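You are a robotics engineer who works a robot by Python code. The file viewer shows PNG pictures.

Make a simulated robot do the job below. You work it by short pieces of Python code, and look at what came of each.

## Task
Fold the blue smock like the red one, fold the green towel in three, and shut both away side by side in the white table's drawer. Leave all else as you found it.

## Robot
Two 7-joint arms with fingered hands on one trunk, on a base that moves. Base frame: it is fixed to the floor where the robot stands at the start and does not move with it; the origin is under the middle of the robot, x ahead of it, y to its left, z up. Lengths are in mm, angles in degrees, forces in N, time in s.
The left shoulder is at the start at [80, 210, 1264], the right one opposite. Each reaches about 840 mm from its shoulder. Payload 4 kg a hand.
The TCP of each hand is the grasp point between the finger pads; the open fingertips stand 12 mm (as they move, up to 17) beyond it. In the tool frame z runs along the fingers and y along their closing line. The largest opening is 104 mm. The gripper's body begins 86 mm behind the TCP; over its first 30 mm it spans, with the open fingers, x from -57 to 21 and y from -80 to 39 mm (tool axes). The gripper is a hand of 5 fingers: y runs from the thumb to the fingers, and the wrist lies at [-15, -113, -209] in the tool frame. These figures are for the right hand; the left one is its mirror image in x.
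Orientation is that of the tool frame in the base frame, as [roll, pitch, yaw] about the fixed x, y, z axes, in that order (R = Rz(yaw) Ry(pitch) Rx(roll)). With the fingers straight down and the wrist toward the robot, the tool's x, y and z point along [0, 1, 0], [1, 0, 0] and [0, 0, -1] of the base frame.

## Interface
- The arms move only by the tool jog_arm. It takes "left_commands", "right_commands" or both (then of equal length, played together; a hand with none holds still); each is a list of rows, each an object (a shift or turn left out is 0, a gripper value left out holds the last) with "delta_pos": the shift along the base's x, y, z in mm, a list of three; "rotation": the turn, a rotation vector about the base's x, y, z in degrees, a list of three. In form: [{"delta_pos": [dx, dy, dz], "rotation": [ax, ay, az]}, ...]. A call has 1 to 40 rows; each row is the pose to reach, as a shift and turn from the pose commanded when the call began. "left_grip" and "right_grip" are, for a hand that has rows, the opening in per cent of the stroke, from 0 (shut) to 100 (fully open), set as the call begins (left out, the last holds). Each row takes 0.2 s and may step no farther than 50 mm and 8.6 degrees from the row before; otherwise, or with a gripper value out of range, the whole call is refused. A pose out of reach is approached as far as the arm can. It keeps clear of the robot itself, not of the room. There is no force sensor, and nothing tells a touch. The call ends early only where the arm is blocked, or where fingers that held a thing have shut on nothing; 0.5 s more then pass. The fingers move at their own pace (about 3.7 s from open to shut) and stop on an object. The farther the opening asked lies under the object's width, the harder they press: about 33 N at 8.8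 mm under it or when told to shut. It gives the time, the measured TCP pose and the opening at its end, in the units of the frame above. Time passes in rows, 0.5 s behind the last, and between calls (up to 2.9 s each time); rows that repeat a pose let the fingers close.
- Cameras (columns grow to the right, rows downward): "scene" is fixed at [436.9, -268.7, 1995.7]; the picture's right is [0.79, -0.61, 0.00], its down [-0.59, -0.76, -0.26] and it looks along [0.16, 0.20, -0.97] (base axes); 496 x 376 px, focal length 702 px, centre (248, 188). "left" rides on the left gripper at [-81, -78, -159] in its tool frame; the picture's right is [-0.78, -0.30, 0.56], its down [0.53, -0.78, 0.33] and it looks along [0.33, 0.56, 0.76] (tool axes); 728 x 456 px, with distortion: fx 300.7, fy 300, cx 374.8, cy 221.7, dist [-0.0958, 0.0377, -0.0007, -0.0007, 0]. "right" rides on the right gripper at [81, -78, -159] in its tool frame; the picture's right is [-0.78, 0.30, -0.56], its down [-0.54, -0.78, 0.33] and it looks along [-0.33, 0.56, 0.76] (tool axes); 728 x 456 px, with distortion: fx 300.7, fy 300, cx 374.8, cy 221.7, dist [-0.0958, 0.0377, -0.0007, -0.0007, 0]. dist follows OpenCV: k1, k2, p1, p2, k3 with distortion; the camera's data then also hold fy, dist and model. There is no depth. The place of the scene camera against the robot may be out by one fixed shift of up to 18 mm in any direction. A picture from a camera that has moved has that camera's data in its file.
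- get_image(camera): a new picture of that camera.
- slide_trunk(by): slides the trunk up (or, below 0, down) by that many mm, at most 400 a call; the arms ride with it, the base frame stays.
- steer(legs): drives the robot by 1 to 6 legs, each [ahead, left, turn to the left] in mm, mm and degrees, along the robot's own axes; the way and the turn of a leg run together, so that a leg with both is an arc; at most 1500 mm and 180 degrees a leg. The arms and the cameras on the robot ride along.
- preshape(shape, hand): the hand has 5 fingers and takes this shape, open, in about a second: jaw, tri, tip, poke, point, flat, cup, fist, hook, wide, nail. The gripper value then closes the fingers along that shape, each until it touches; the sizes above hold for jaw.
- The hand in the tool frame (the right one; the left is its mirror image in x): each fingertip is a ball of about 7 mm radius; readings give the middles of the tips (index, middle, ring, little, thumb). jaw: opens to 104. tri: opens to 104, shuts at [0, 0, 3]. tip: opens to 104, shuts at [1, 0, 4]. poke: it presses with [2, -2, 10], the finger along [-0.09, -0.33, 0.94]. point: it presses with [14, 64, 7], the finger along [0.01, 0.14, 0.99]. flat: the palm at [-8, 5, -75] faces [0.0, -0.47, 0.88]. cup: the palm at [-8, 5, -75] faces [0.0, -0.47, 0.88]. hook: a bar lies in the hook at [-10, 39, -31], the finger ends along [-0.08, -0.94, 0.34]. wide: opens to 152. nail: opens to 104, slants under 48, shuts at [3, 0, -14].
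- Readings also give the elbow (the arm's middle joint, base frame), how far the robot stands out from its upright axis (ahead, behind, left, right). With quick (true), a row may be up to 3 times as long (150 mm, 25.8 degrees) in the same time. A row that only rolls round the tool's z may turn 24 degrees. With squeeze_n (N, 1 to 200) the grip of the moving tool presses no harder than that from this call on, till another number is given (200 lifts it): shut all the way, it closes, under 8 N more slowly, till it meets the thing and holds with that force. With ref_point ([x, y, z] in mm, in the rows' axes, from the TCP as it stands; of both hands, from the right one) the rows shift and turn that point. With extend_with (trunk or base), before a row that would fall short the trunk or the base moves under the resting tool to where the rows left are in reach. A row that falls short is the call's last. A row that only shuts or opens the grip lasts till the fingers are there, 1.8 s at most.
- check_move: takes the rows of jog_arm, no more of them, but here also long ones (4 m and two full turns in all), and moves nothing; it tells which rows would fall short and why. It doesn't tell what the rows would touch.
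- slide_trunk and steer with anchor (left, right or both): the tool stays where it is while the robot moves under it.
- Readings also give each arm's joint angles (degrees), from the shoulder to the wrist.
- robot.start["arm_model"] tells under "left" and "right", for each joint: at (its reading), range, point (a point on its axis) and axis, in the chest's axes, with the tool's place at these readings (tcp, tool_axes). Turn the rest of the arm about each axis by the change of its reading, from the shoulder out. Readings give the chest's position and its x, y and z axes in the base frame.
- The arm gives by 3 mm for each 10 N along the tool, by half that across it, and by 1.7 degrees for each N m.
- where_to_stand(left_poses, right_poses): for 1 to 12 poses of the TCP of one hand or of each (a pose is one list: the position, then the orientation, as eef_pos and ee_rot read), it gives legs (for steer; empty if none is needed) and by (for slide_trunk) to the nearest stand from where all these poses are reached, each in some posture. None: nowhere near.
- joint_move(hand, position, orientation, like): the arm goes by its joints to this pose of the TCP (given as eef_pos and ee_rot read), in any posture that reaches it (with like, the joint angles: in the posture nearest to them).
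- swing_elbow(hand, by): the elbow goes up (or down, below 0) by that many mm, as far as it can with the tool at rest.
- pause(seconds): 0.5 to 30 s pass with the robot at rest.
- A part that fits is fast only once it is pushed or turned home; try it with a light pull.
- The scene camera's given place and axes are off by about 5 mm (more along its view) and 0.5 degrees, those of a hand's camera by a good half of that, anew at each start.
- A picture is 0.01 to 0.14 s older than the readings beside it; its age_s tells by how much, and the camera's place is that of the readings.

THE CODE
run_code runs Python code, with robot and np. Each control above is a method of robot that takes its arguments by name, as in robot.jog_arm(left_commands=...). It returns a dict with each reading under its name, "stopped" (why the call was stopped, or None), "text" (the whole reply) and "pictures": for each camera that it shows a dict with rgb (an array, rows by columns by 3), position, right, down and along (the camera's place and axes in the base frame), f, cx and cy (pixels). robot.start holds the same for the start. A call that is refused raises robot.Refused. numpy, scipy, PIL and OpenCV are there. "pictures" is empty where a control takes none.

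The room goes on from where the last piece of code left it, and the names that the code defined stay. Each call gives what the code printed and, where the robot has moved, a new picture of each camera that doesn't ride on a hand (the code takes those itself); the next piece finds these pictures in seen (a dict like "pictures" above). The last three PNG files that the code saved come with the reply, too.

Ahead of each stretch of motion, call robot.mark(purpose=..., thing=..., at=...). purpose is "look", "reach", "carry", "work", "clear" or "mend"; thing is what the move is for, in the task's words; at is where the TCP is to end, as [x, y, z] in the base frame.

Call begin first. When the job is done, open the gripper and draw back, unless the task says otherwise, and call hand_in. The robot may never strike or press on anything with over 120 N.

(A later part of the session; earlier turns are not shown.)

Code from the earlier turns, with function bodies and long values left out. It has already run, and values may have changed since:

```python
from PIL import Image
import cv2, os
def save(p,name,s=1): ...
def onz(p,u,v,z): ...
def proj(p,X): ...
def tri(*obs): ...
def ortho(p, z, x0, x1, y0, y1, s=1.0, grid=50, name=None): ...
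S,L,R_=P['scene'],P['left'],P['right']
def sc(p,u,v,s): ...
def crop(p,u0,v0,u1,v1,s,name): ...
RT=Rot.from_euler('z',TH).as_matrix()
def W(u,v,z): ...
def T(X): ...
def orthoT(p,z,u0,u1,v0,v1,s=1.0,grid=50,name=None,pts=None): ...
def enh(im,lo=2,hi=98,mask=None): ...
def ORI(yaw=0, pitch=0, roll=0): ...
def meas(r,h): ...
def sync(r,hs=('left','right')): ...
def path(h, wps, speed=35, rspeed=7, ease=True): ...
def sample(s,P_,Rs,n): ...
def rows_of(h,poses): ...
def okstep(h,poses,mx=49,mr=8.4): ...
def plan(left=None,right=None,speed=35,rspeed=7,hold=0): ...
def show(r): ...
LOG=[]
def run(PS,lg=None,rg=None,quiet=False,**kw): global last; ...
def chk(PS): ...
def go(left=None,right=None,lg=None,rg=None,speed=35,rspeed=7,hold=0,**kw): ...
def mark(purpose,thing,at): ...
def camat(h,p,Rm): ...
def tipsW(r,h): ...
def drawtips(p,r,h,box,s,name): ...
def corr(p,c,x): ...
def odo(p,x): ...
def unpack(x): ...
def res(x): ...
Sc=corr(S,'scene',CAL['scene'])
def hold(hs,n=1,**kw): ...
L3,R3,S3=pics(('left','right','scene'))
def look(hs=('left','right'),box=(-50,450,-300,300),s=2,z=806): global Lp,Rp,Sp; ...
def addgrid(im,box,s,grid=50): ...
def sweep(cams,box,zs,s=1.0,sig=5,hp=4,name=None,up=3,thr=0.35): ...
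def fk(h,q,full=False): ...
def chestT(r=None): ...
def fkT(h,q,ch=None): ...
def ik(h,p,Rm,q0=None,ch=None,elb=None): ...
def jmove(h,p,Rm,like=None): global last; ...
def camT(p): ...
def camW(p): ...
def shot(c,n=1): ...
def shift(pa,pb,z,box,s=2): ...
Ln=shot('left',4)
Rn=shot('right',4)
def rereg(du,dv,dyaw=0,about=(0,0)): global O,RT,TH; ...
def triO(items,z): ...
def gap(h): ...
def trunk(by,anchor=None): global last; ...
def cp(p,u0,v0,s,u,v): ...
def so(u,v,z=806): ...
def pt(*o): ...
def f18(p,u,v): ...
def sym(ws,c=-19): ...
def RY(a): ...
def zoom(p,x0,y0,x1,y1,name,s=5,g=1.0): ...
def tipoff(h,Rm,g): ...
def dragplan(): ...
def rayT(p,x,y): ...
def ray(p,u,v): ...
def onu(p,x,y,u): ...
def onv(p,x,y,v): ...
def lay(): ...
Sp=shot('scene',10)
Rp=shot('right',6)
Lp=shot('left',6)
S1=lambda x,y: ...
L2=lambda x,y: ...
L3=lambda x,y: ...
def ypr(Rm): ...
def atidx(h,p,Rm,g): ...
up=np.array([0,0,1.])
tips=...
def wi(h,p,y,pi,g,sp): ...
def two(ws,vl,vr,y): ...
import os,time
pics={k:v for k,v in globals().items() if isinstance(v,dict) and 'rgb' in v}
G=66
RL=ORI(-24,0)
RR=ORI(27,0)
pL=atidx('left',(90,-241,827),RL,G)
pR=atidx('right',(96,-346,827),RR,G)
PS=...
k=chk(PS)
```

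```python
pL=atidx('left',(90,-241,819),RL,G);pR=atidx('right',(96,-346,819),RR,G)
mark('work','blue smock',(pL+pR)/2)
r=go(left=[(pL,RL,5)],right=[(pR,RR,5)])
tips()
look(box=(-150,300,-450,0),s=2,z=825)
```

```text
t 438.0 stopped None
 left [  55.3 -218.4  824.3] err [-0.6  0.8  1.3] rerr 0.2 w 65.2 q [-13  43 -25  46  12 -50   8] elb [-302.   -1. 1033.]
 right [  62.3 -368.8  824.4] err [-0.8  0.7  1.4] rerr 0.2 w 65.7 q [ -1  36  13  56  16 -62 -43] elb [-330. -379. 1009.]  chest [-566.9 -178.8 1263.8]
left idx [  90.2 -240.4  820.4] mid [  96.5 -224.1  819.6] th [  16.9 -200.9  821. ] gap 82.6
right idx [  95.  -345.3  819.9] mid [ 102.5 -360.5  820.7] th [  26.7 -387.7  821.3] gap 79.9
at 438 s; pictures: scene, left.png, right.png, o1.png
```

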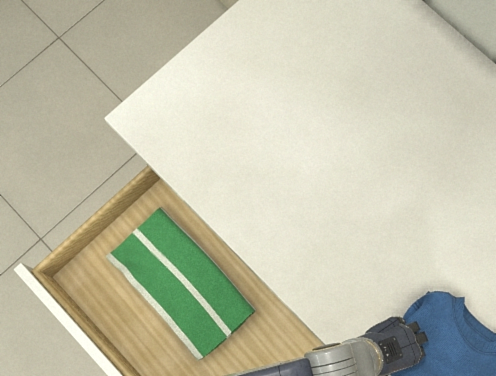

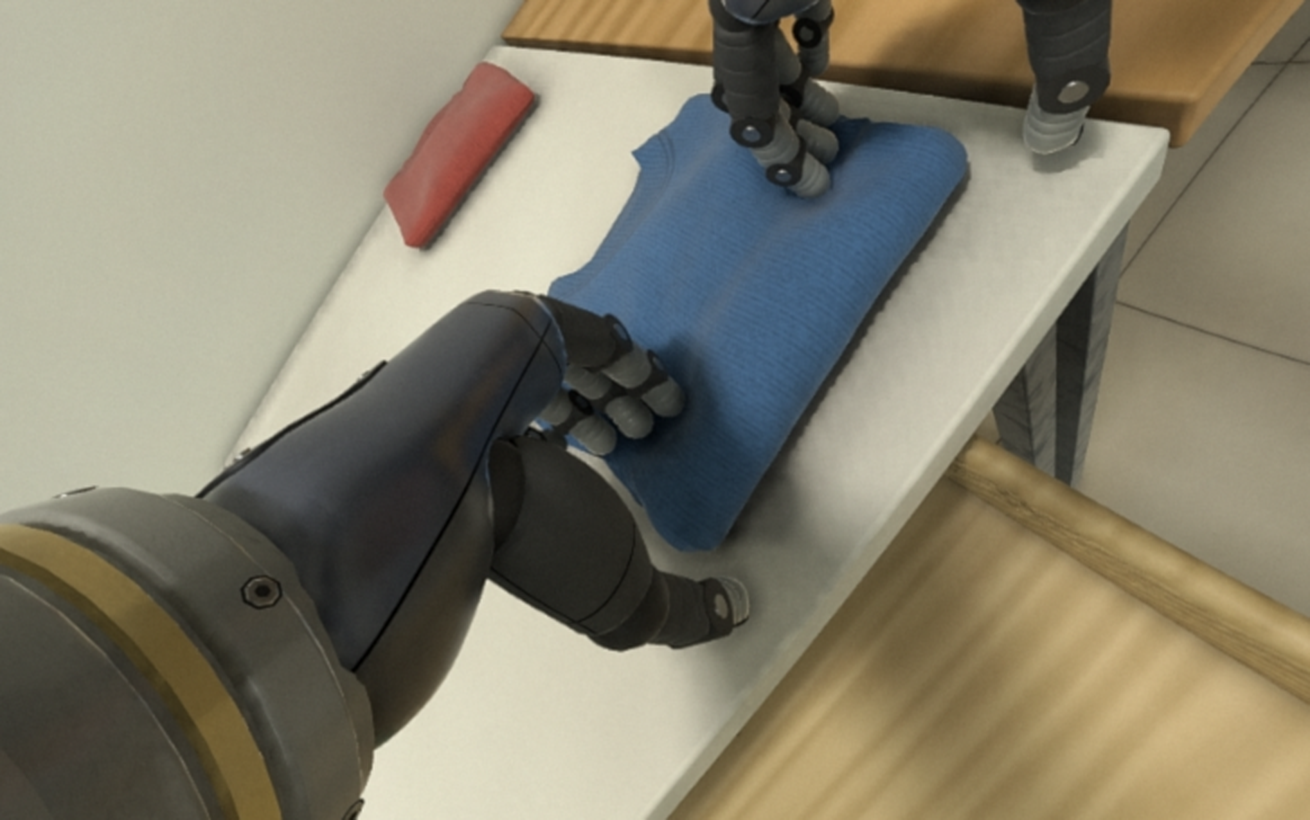

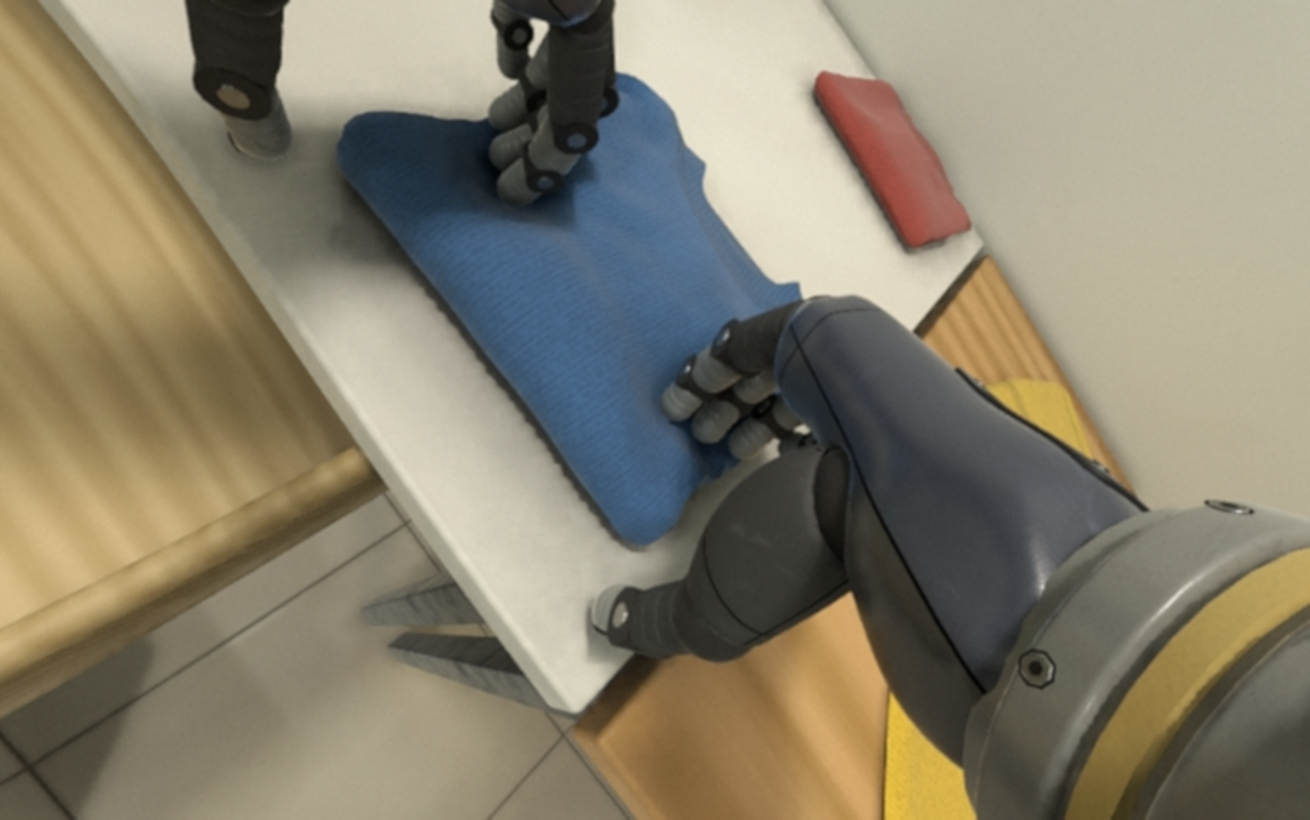

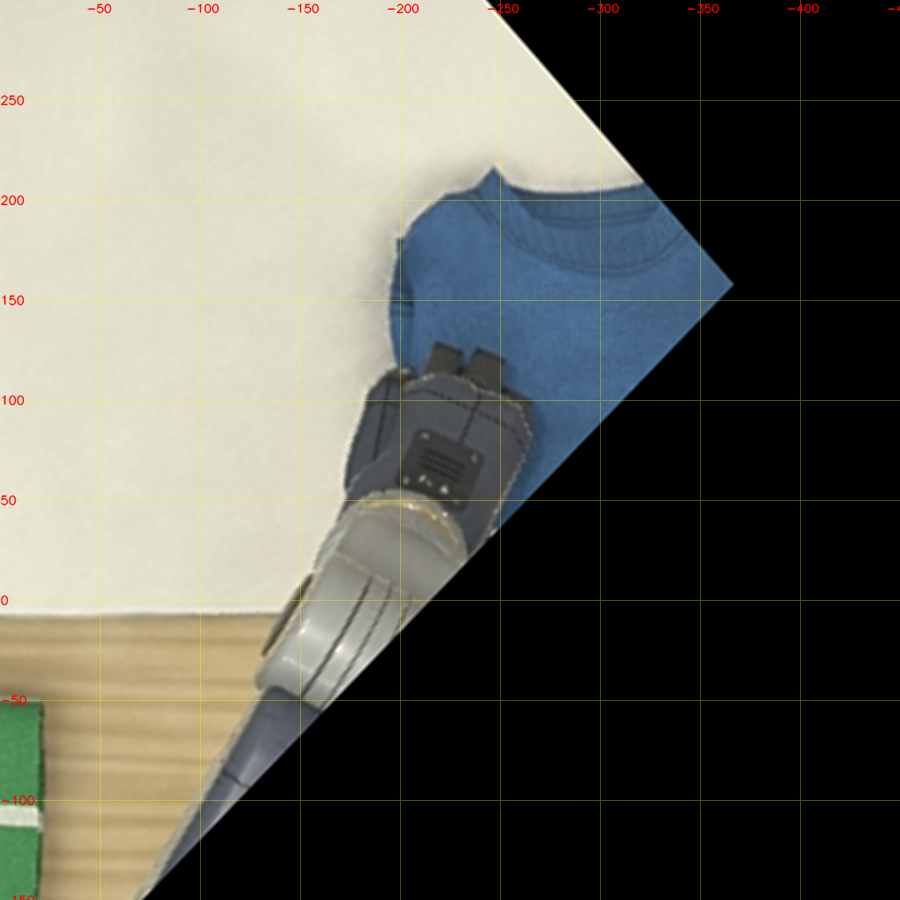

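```python
zi=818
PS=plan(left=[wi('left',(48,-241,zi),-24,0,G,12),wi('left',(33,-241,zi),-23,15,G,12),wi('left',(17,-241,zi),-22,31,G,12),wi('left',(3,-241,zi),-21,47,G,12)],
        right=[wi('right',(51,-346,zi),25,0,G,12),wi('right',(35,-346,zi),23,15,G,12),wi('right',(18,-346,zi),22,31,G,12),wi('right',(3,-346,zi),21,47,G,12)],rspeed=6)
k=chk(PS)
if 'every row is in reach' in k['text']:
    mark('work','blue smock',(-25,-294,793))
    r=run(PS)
    tips()
    look(box=(-150,300,-450,0),s=2,z=825)
```

```text
12 rows: every row is in reach
left fingertips at the last pose, as now bent (base frame): [[574.0, -413.0, 818.0], [578.0, -397.0, 818.0], [580.0, -380.0, 821.0], [577.0, -363.0, 831.0], [521.0, -393.0, 760.0]]
right fingertips at the last pose, as now bent (base frame): [[585.0, -518.0, 819.0], [593.0, -533.0, 819.0], [599.0, -549.0, 822.0], [598.0, -565.0, 832.0], [538.0, -549.0, 760.0]]
t 442.2 stopped None
 left [ -23.7 -223.6  792.3] err [-0.6  1.   0.8] rerr 0.1 w 65.8 q [-78  14  64  56 -15  21   0] elb [-495.  -34.  970.]
 right [ -24.3 -361.7  792.4] err [-1.3  0.8  0.9] rerr 0.3 w 66.0 q [  -2    1   18   64  113  -40 -124] elb [-504. -382.  963.]  chest [-568.2 -178.8 1263.4]
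left idx [   3.  -240.   819.4] mid [   9.1 -223.7  818.3] th [ -48.2 -213.8  759.3] gap 82.6
right idx [   2.  -346.6  819.4] mid [   7.2 -361.3  818.9] th [ -47.6 -371.1  760.7] gap 80.2
at 443 s; pictures: scene, left.png, right.png, o1.png
```

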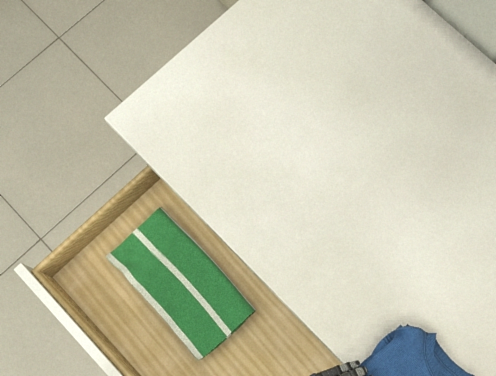

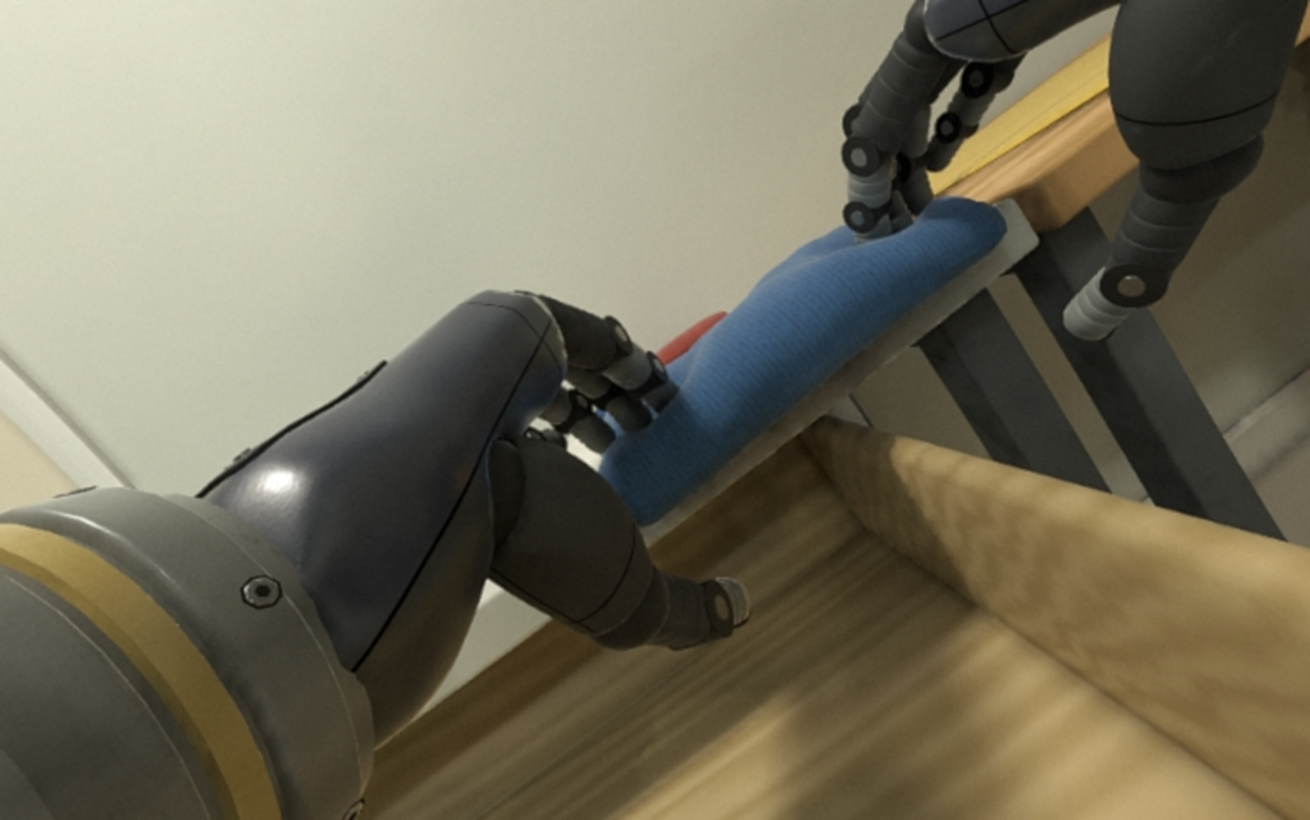

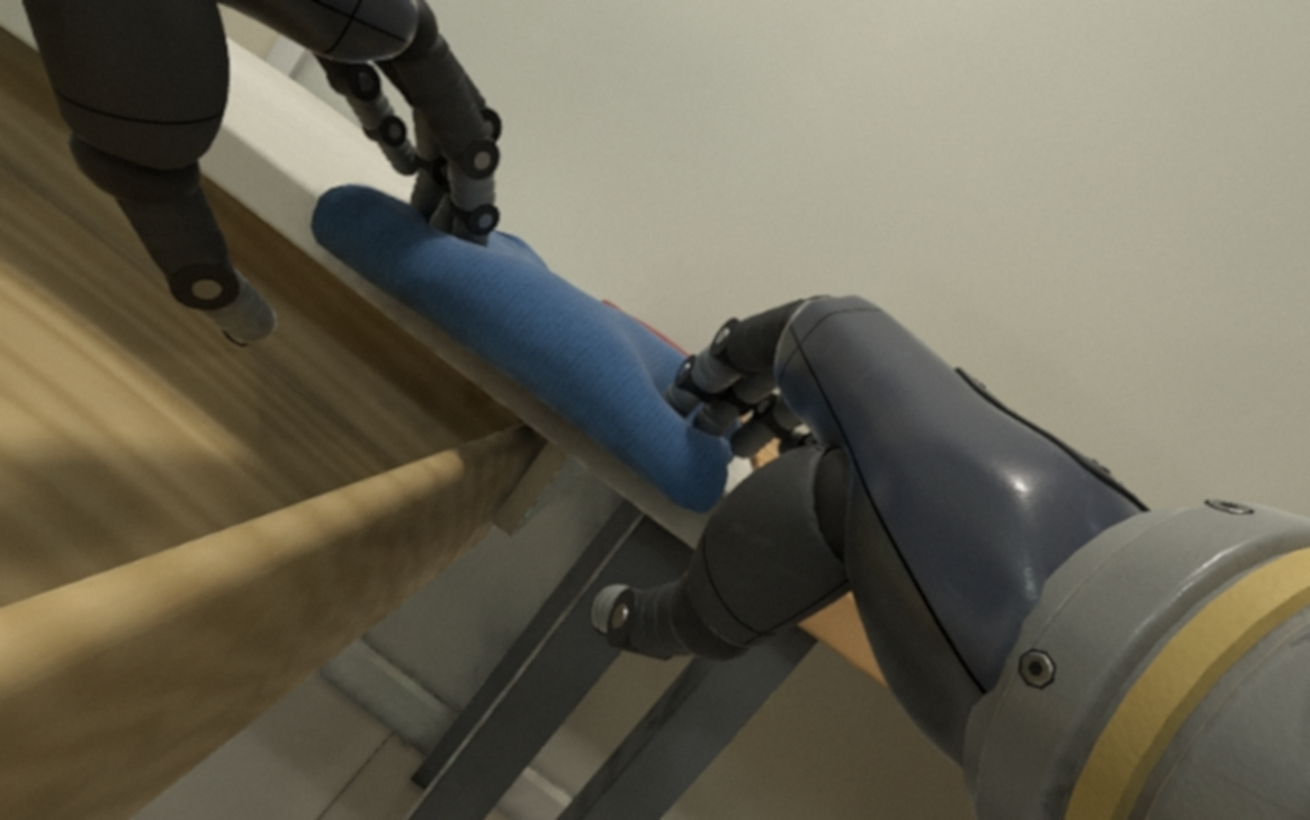

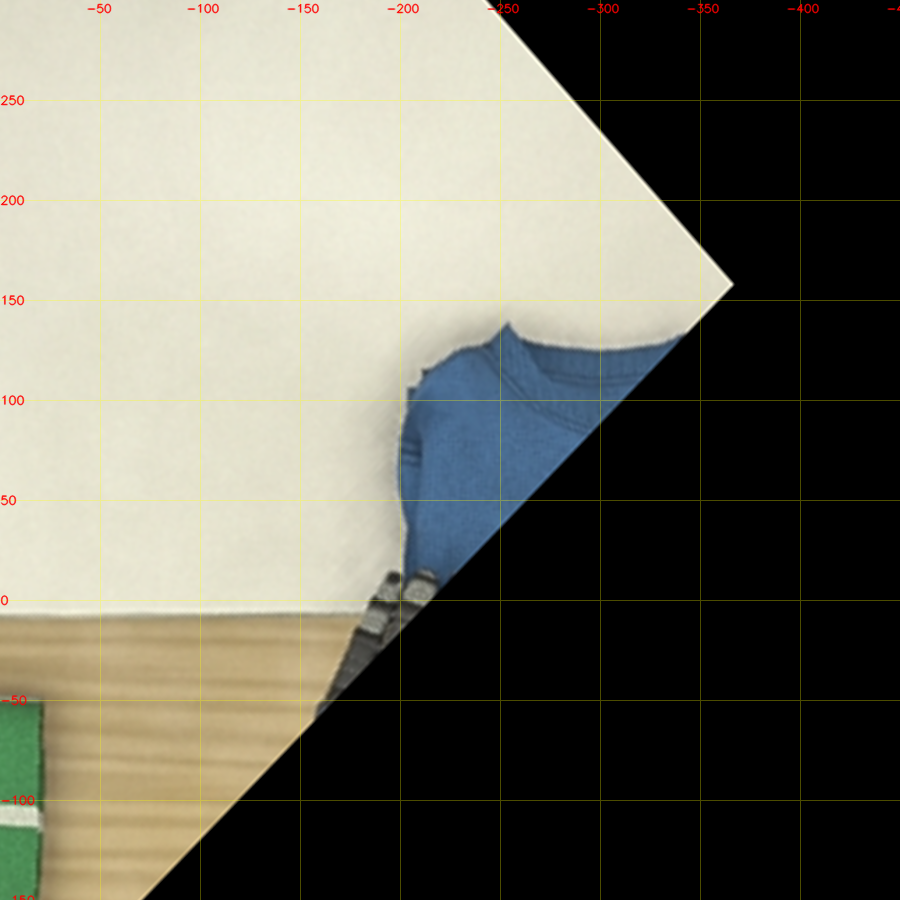

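```python
PS={'left':[],'right':[]}
for k_ in range(1,13):
    g=max(11,66-27*(0.2*k_+0.15)); f=min(1,k_/2)
    for h,v,y in (('left',-241,-21),('right',-346,21)):
        Rm=ORI(y,47+4*f);PS[h].append((atidx(h,(3-4*f,v,819.5),Rm,g),Rm))
print([p[0].round(1) for p in PS['left']])
k=chk(PS)
if 'every row is in reach' in k['text']:
    mark('reach','blue smock',(-12,-294,812))
    r=run(PS,lg=0,rg=0,squeeze_n=10)
    tips()
    look(box=(-150,300,-450,0),s=2,z=825)
```

```text
[array([ -21.3, -226. ,  795.5]), array([ -20.9, -226.9,  796.7]), array([ -19.3, -227.5,  798.8]), array([ -17.7, -228.2,  800.9]), array([ -16.1, -228.8,  803. ]), array([ -14.5, -229.4,  805.1]), array([ -13. , -230. ,  807.2]), array([ -11.4, -230.6,  809.3]), array([  -9.8, -231.2,  811.4]), array([  -9.1, -231.5,  812.3]), array([  -9.1, -231.5,  812.3]), array([  -9.1, -231.5,  812.3])]
12 rows: every row is in reach
left fingertips at the last pose, as now bent (base frame): [[587.0, -418.0, 841.0], [591.0, -403.0, 841.0], [593.0, -385.0, 845.0], [589.0, -368.0, 853.0], [538.0, -399.0, 779.0]]
right fingertips at the last pose, as now bent (base frame): [[596.0, -511.0, 841.0], [604.0, -525.0, 842.0], [610.0, -542.0, 845.0], [609.0, -558.0, 854.0], [553.0, -539.0, 779.0]]
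t 445.5 stopped None
 left [  -9.7 -230.4  814.3] err [-0.6  1.1  2. ] rerr 0.3 w 7.0 q [-74  16  61  55 -17  24   1] elb [-487.  -43.  972.]
 right [ -10.1 -354.6  814.4] err [-1.   0.9  2.1] rerr 0.1 w 0.0 q [  -2    2   18   64  117  -40 -126] elb [-497. -382.  963.]  chest [-568.7 -178.8 1263.4]
left idx [  -3.3 -238.8  817.7] mid [   1.9 -223.1  816.3] th [ -18.7 -228.3  798.8] gap 25.3
right idx [  -4.6 -345.   816.2] mid [   1.7 -363.3  815. ] th [ -16.1 -356.7  801.2] gap 20.4
at 446 s; pictures: scene, left.png, right.png, o1.png
```

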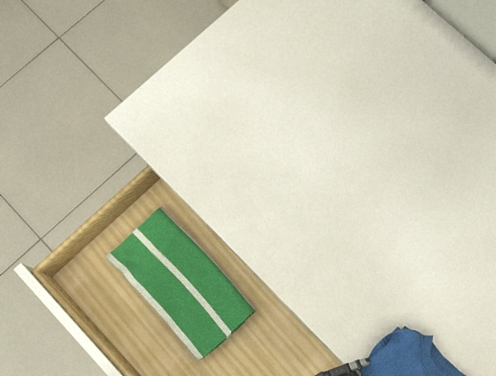

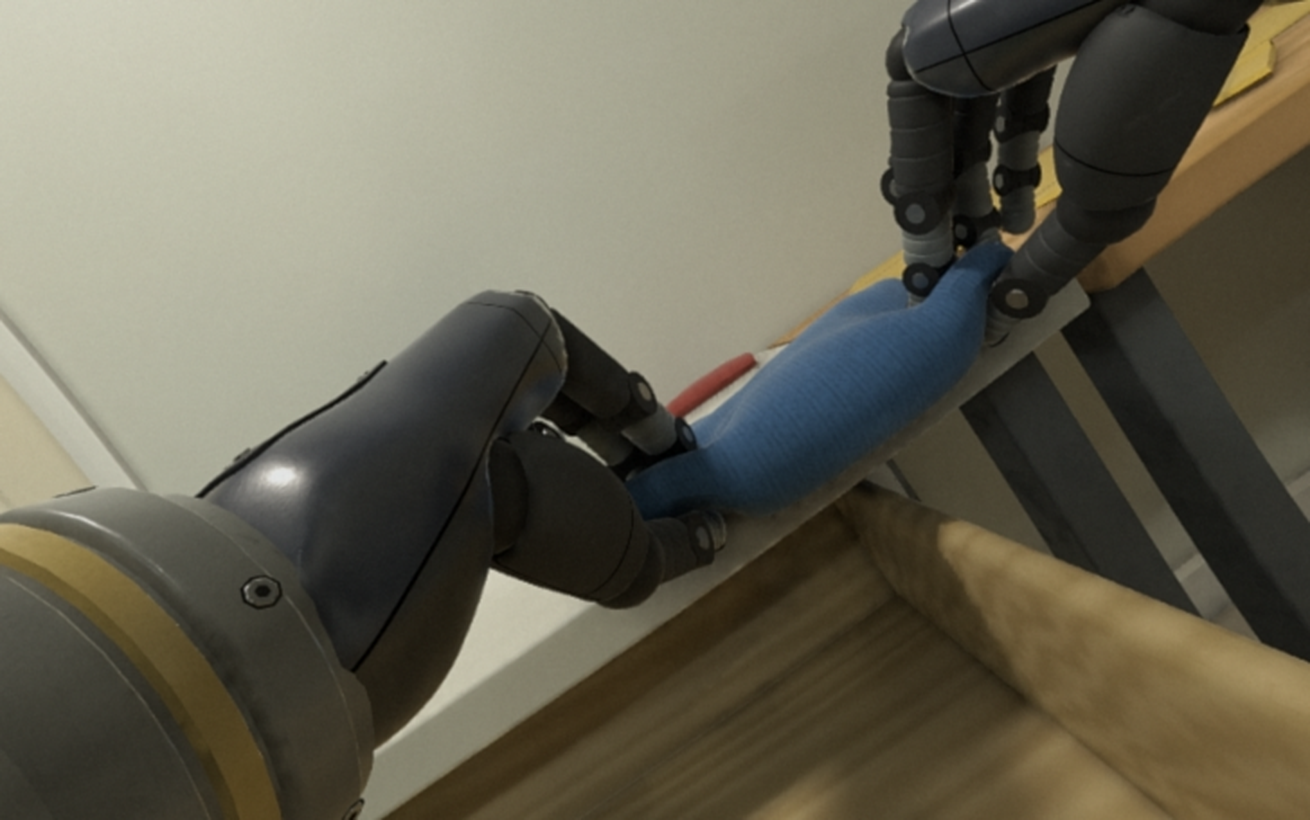

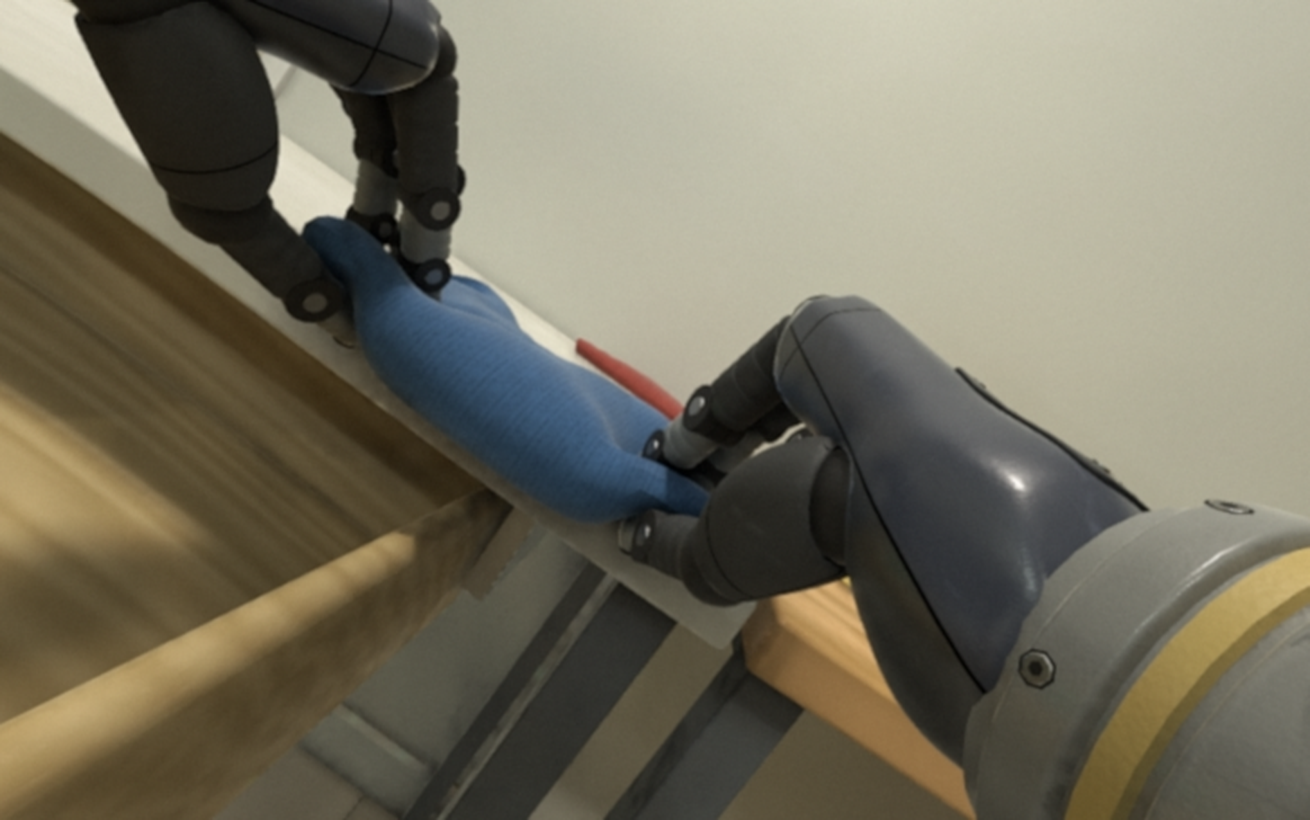

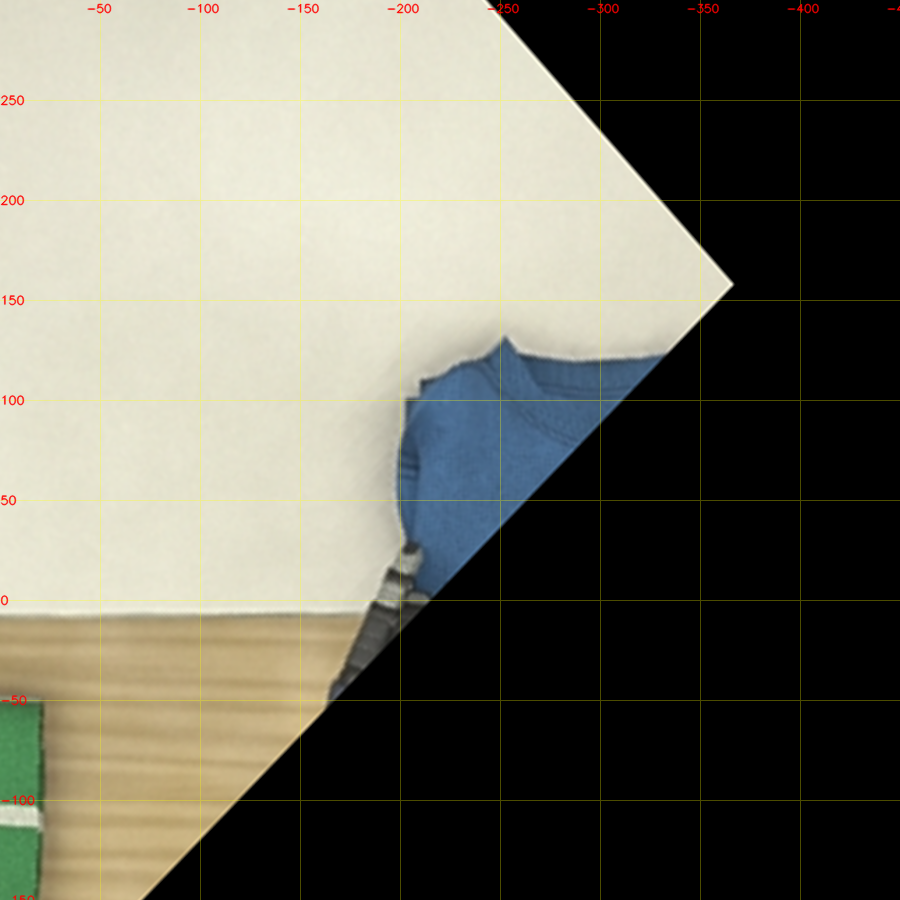

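```python
def two2(ws,d,y): return dict(left=[((u,c_+d,z),ORI(-y,p),s) for u,c_,z,p,s in ws],right=[((u,c_-d,z),ORI(y,p),s) for u,c_,z,p,s in ws])
PS=plan(**two2([(-13,-293.5,828,51,9),(-36,-293,888,50,15),(-60,-285,932,48,15),(-66,-250,938,46,16),(-64,-170,930,44,20),(-62,-136,915,42,12)],62,21));k=chk(PS)
if 'every row is in reach' in k['text']:
    mark('carry','blue smock',(-62,-136,915))
    r=run(PS)
    tips()
    look(box=(-300,150,-400,300),s=1.5,z=850)
```

```text
19 rows: every row is in reach
left fingertips at the last pose, as now bent (base frame): [[499.0, -262.0, 917.0], [502.0, -245.0, 916.0], [500.0, -227.0, 915.0], [526.0, -219.0, 953.0], [482.0, -253.0, 902.0]]
right fingertips at the last pose, as now bent (base frame): [[508.0, -368.0, 916.0], [516.0, -384.0, 915.0], [518.0, -402.0, 915.0], [518.0, -419.0, 925.0], [497.0, -380.0, 903.0]]
t 452.4 stopped None
 left [-62.3 -73.4 915.8] err [-0.3  0.6  0.8] rerr 0.2 w 2.7 q [ -88  -30   56  101  138   12 -112] elb [-516.  190. 1009.]
 right [ -62.3 -197.9  915.2] err [-0.3  0.1  0.2] rerr 0.2 w 0.0 q [ 13  -9 -31  99  10 -12 -16] elb [-554. -384.  970.]  chest [-568.3 -177.5 1263.4]
left idx [-57.4 -81.6 916.2] mid [-51.1 -64.7 915.1] th [-70.8 -70.9 903.5] gap 20.2
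right idx [ -58.7 -188.   915.1] mid [ -52.  -205.   915.6] th [ -70.1 -200.7  903.2] gap 19.5
at 453 s; pictures: scene, left.png, right.png, o1.png
```

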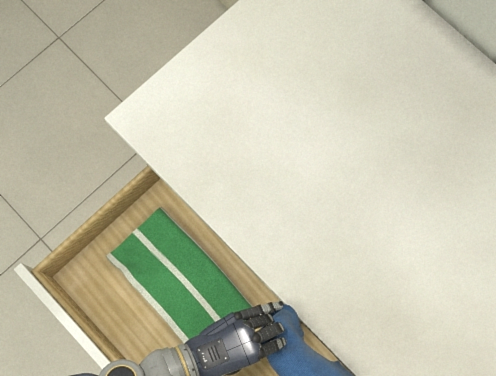

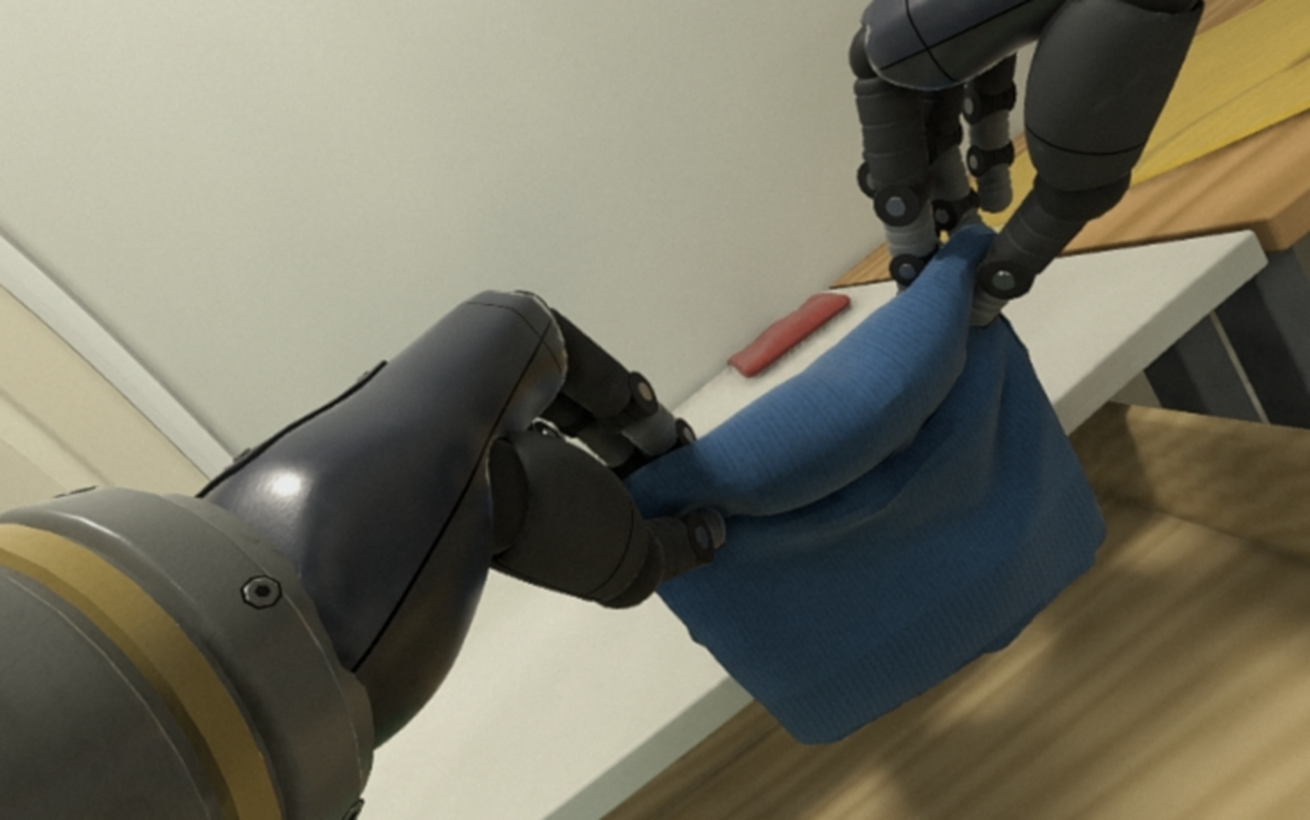

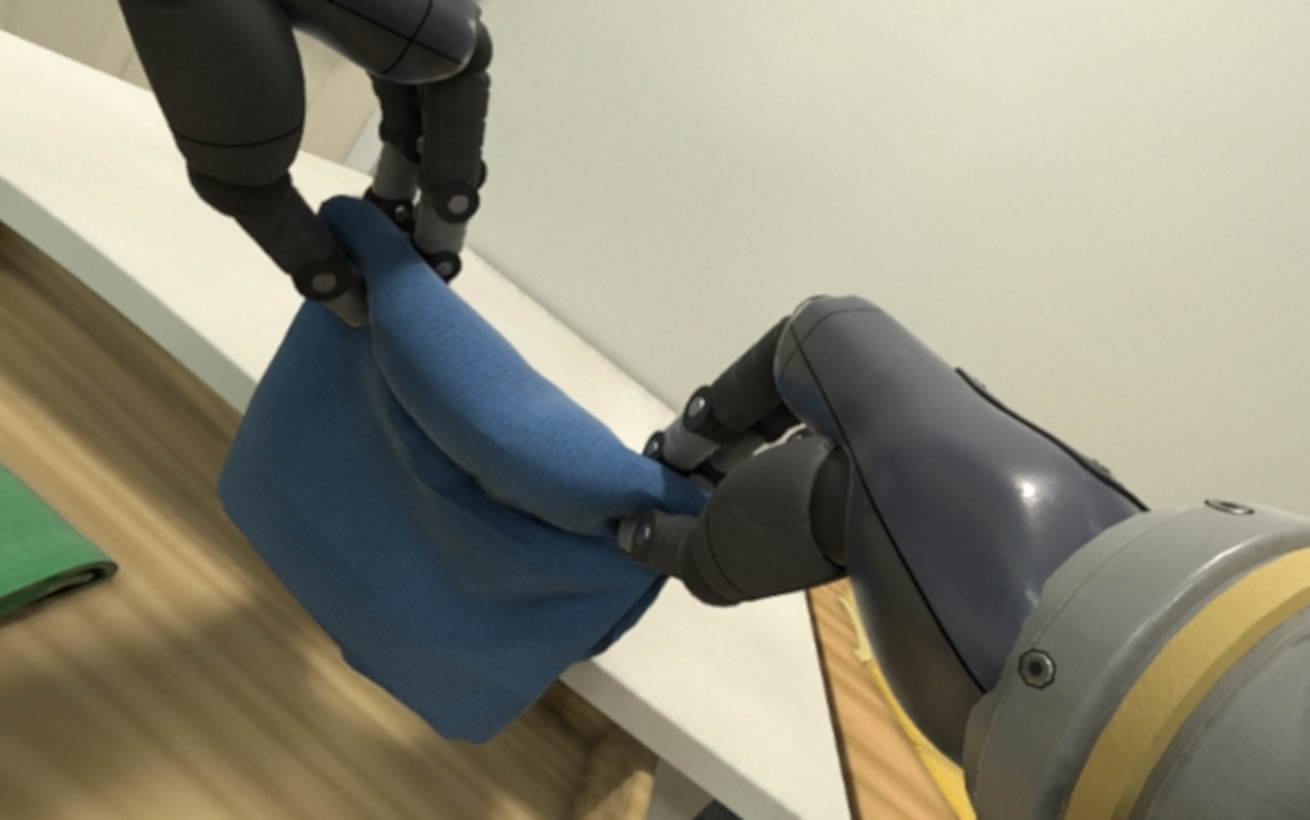

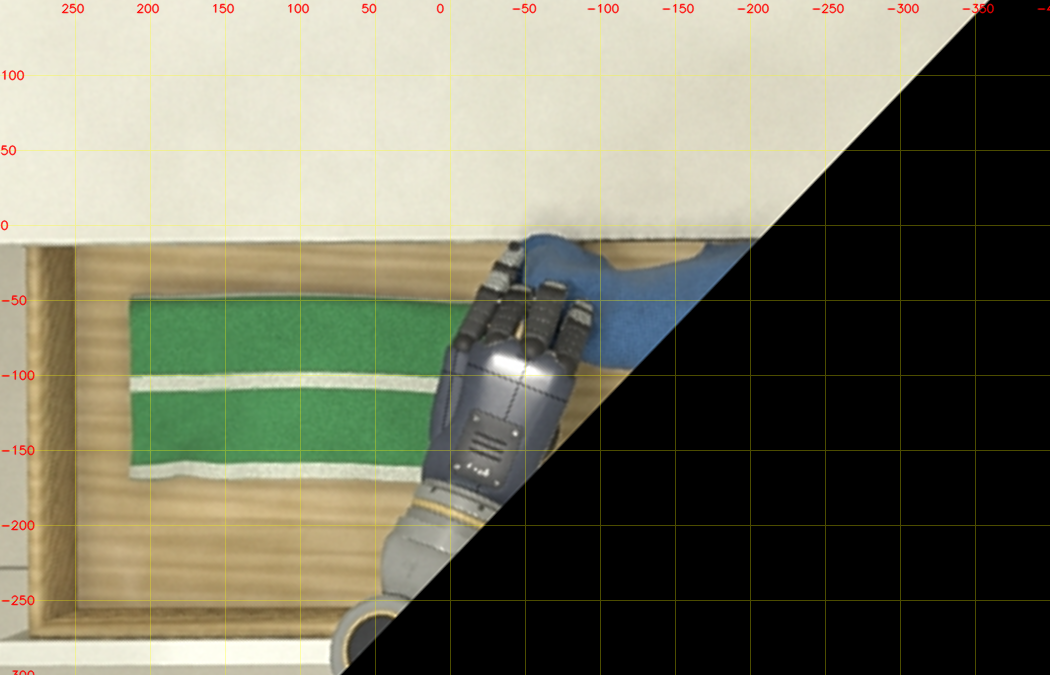

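```python
pt(f18(Lp,812,742),f18(Rp,221,492))
pt(f18(Lp,1100,550),f18(Rp,478,742))
pt(f18(Lp,995,650),f18(Rp,346,660))
zoom(Sp,240,280,380,376,'z1.png',7,0.8)
print(T(onz(*f18(Rp,116,568),686)))
```

```text
[-54.3 -46.4 784.2] [0.6, 0.6]
[ -47.3 -205.4  758.9] [2.0, 2.0]
[ -53.6 -135.8  757.9] [0.6, 0.6]
[-36.5  -4.9 686. ]
at 453 s; pictures: z1.png
```

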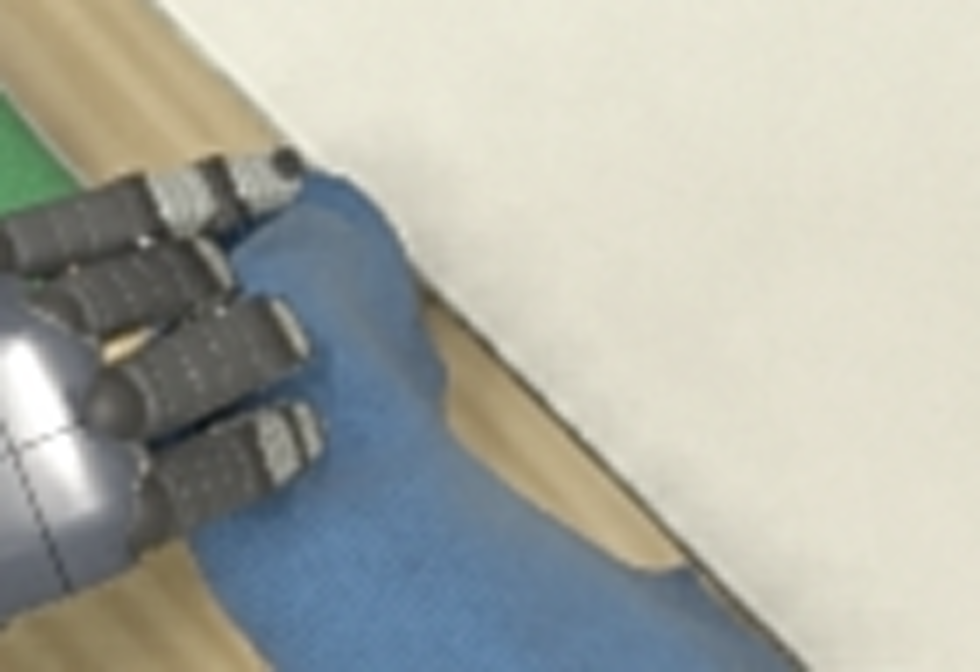

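```python
zoom(Lp,360,160,640,430,'z1.png',4,0.5)
zoom(Rp,105,150,385,430,'z2.png',4,0.5)
# fronto views on plane u=-52
def plane_u(p,u,v0,v1,z0,z1,s):
    vv,zz=np.meshgrid(np.arange(v1,v0,-1/s),np.arange(z1,z0,-1/s))
    X=np.stack([np.full_like(vv,u),vv,zz],-1).reshape(-1,3)
    o=T(p['position']);A=np.array([RT.T@np.array(p[k]) for k in ('right','down','along')])
    Y=(X-o)@A.T
    K=np.array([[300.7,0,374.8],[0,300,221.7],[0,0,1]])
    uv,_=cv2.projectPoints(Y,np.zeros(3),np.zeros(3),K,np.array([-0.0958,0.0377,-0.0007,-0.0007,0]))
    uv=uv.reshape(vv.shape+(2,)).astype(np.float32)
    im=cv2.remap(p['rgb'],uv[...,0],uv[...,1],cv2.INTER_CUBIC)
    im=((im/255.)**0.55*255).astype(np.uint8)
    for v in range(int(np.ceil(v0/50))*50,int(v1),50):
        x=int((v1-v)*s);cv2.line(im,(x,0),(x,im.shape[0]),(255,255,0),1);cv2.putText(im,str(v),(x+2,12),0,0.45,(255,0,0),1)
    for z in range(int(np.ceil(z0/50))*50,int(z1),50):
        y=int((z1-z)*s);cv2.line(im,(0,y),(im.shape[1],y),(255,255,0),1);cv2.putText(im,str(z),(2,y-2),0,0.45,(255,0,0),1)
    return im
Image.fromarray(np.hstack([plane_u(Lp,-52,-260,-10,730,950,3),plane_u(Rp,-52,-260,-10,730,950,3)])).save('z3.png')
```

```text
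at 453 s; pictures: z1.png, z2.png, z3.png
```

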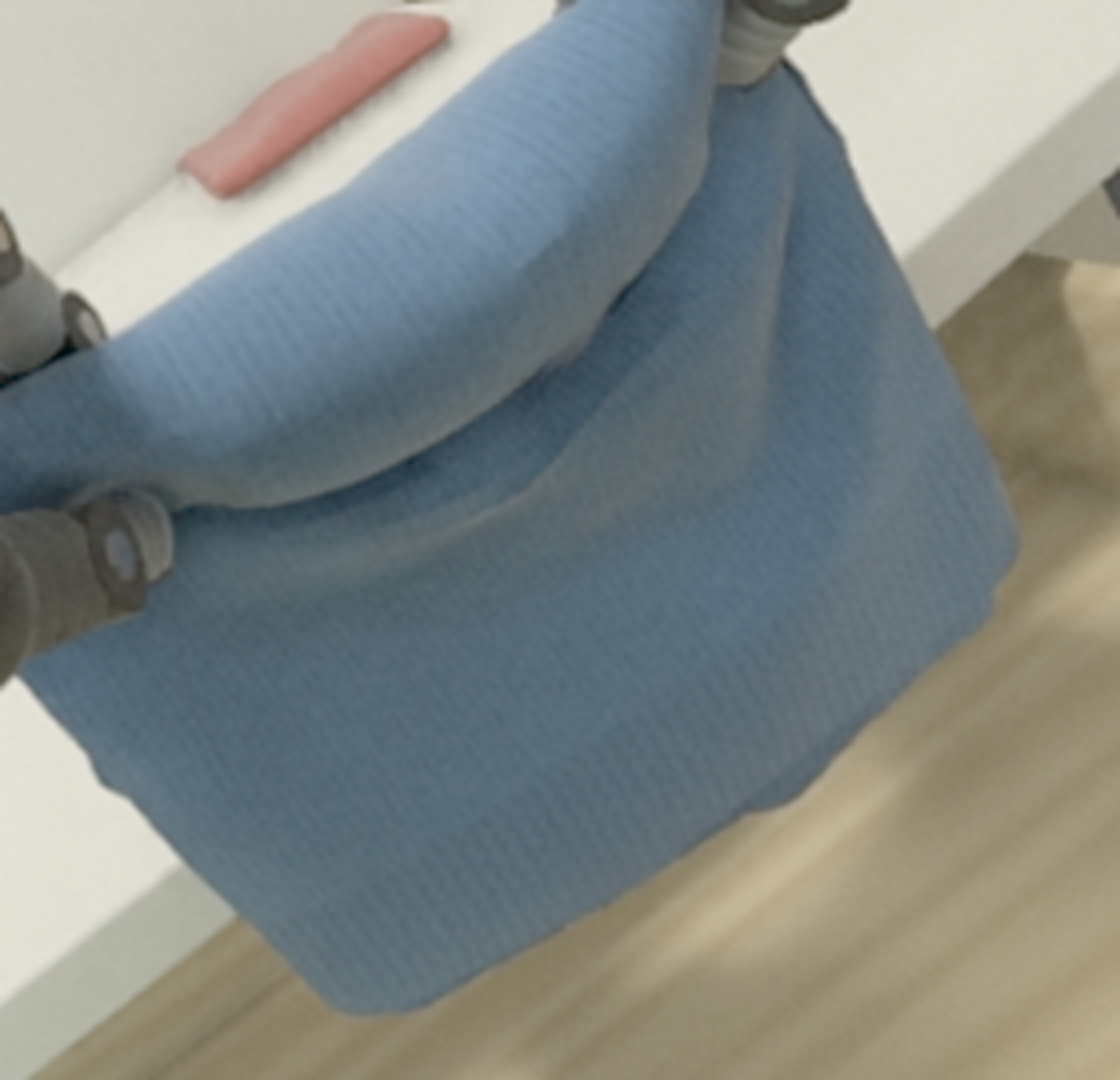

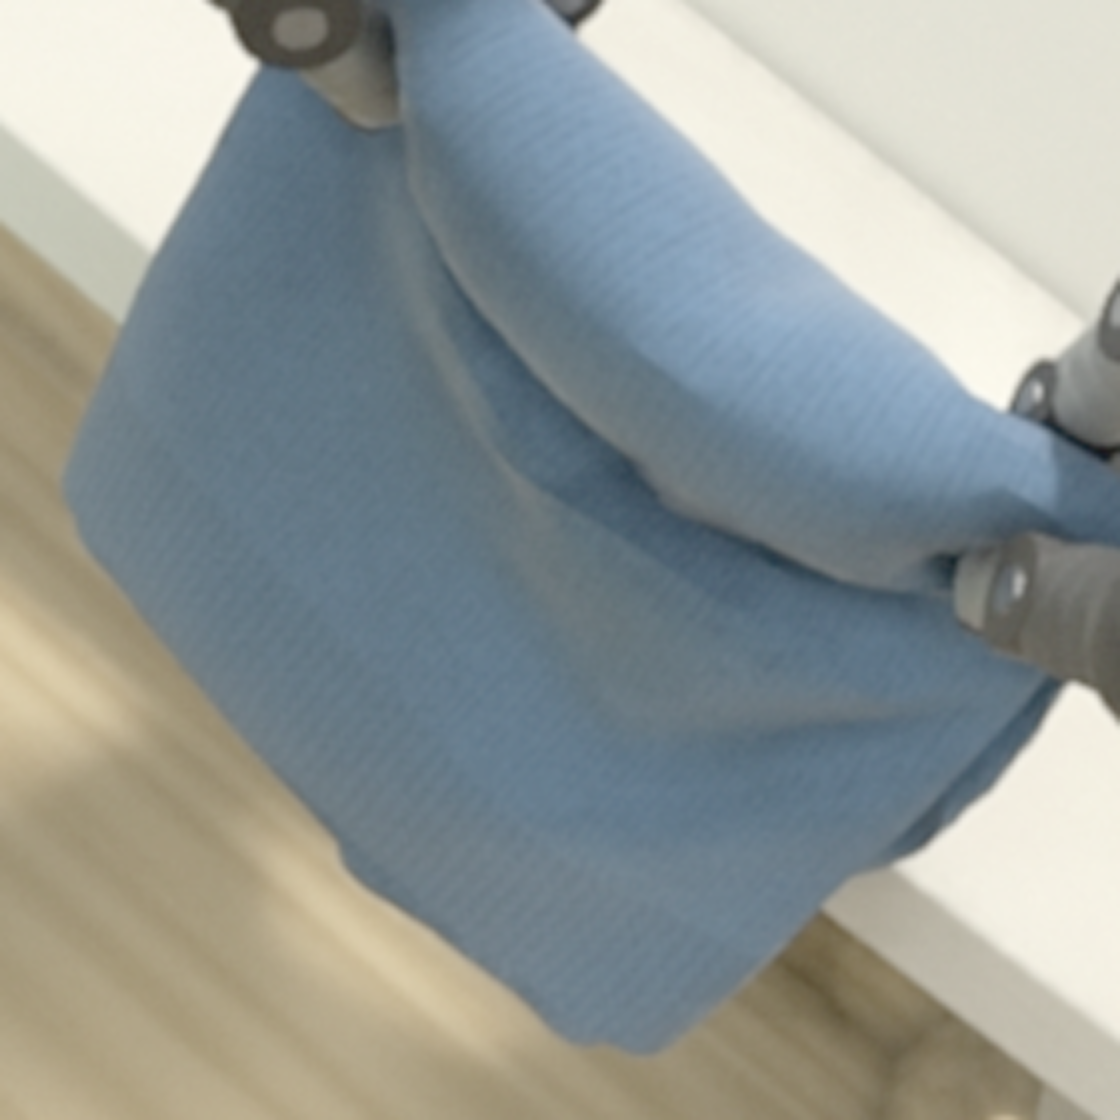

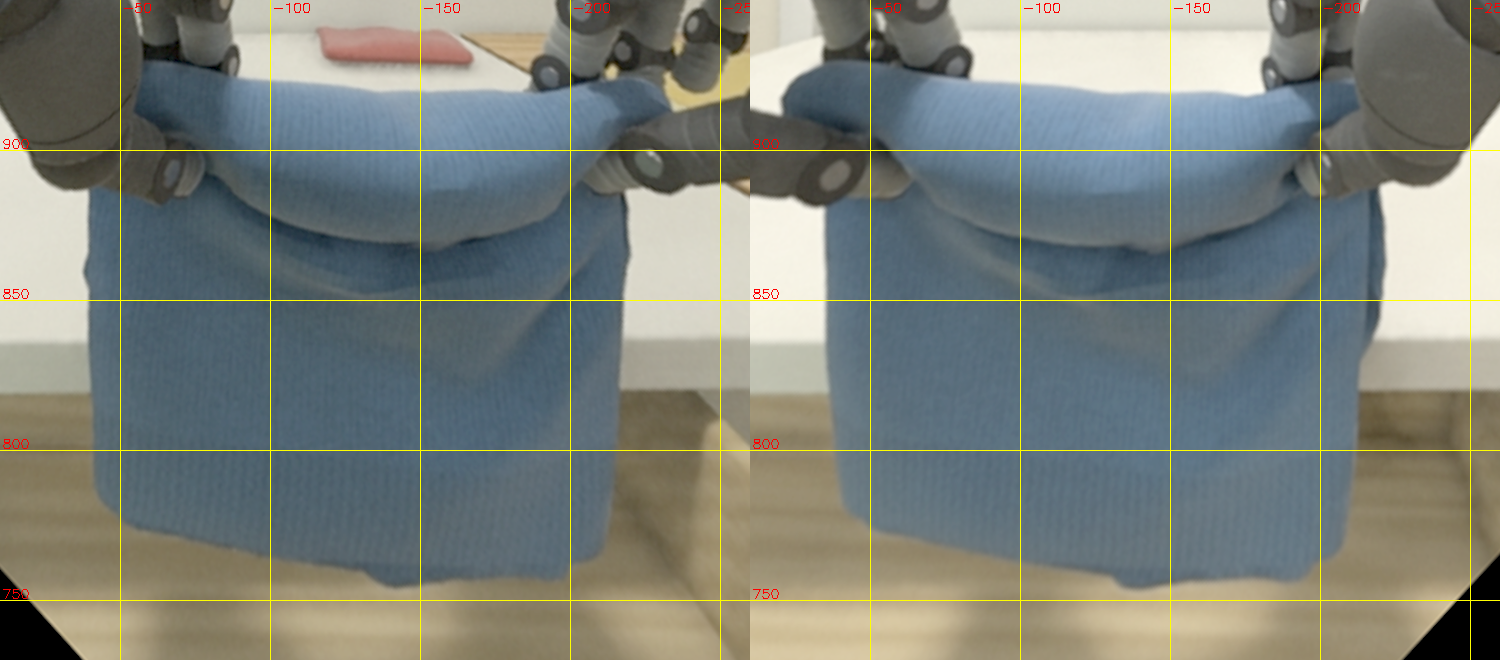

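```python
cv_=-137
PS=plan(**two2([(-66,cv_,895,38,12),(-62,cv_,870,34,13),(-42,cv_,848,32,11),(-44,cv_,837,31,8),(-67,cv_,826,30,11),(-105,cv_,799,27,13),(-141,cv_,760,21,13),(-164,cv_,722,13,12),(-170,cv_,704,10,8)],62,21));k=chk(PS)
if 'every row is in reach' in k['text']:
    mark('carry','blue smock',(-170,cv_,704))
    r=run(PS)
    tips()
    look(box=(-300,150,-400,300),s=1.5,z=700)
```

```text
24 rows: every row is in reach
left fingertips at the last pose, as now bent (base frame): [[389.0, -274.0, 701.0], [393.0, -257.0, 700.0], [392.0, -240.0, 703.0], [434.0, -235.0, 724.0], [370.0, -264.0, 699.0]]
right fingertips at the last pose, as now bent (base frame): [[399.0, -380.0, 701.0], [408.0, -397.0, 701.0], [410.0, -415.0, 705.0], [416.0, -429.0, 717.0], [385.0, -395.0, 698.0]]
t 458.1 stopped None
 left [-171.2  -75.   705.3] err [-1.2 -0.   1.3] rerr 0.1 w 2.2 q [ -98  -31   43   84  156   27 -117] elb [-482.  201. 1015.]
 right [-170.8 -199.   705.2] err [-0.8  0.   1.2] rerr 0.2 w 0.0 q [ 25 -15 -42  80  -9 -23  -2] elb [-577. -362.  977.]  chest [-569.2 -177.5 1263.7]
left idx [-167.1  -82.9  701.6] mid [-161.4  -65.7  700.8] th [-186.   -70.8  700.2] gap 21.4
right idx [-167.2 -190.   700.7] mid [-161.9 -207.7  701.4] th [-183.3 -203.6  699.4] gap 19.2
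at 458 s; pictures: scene, left.png, right.png, o1.png
```

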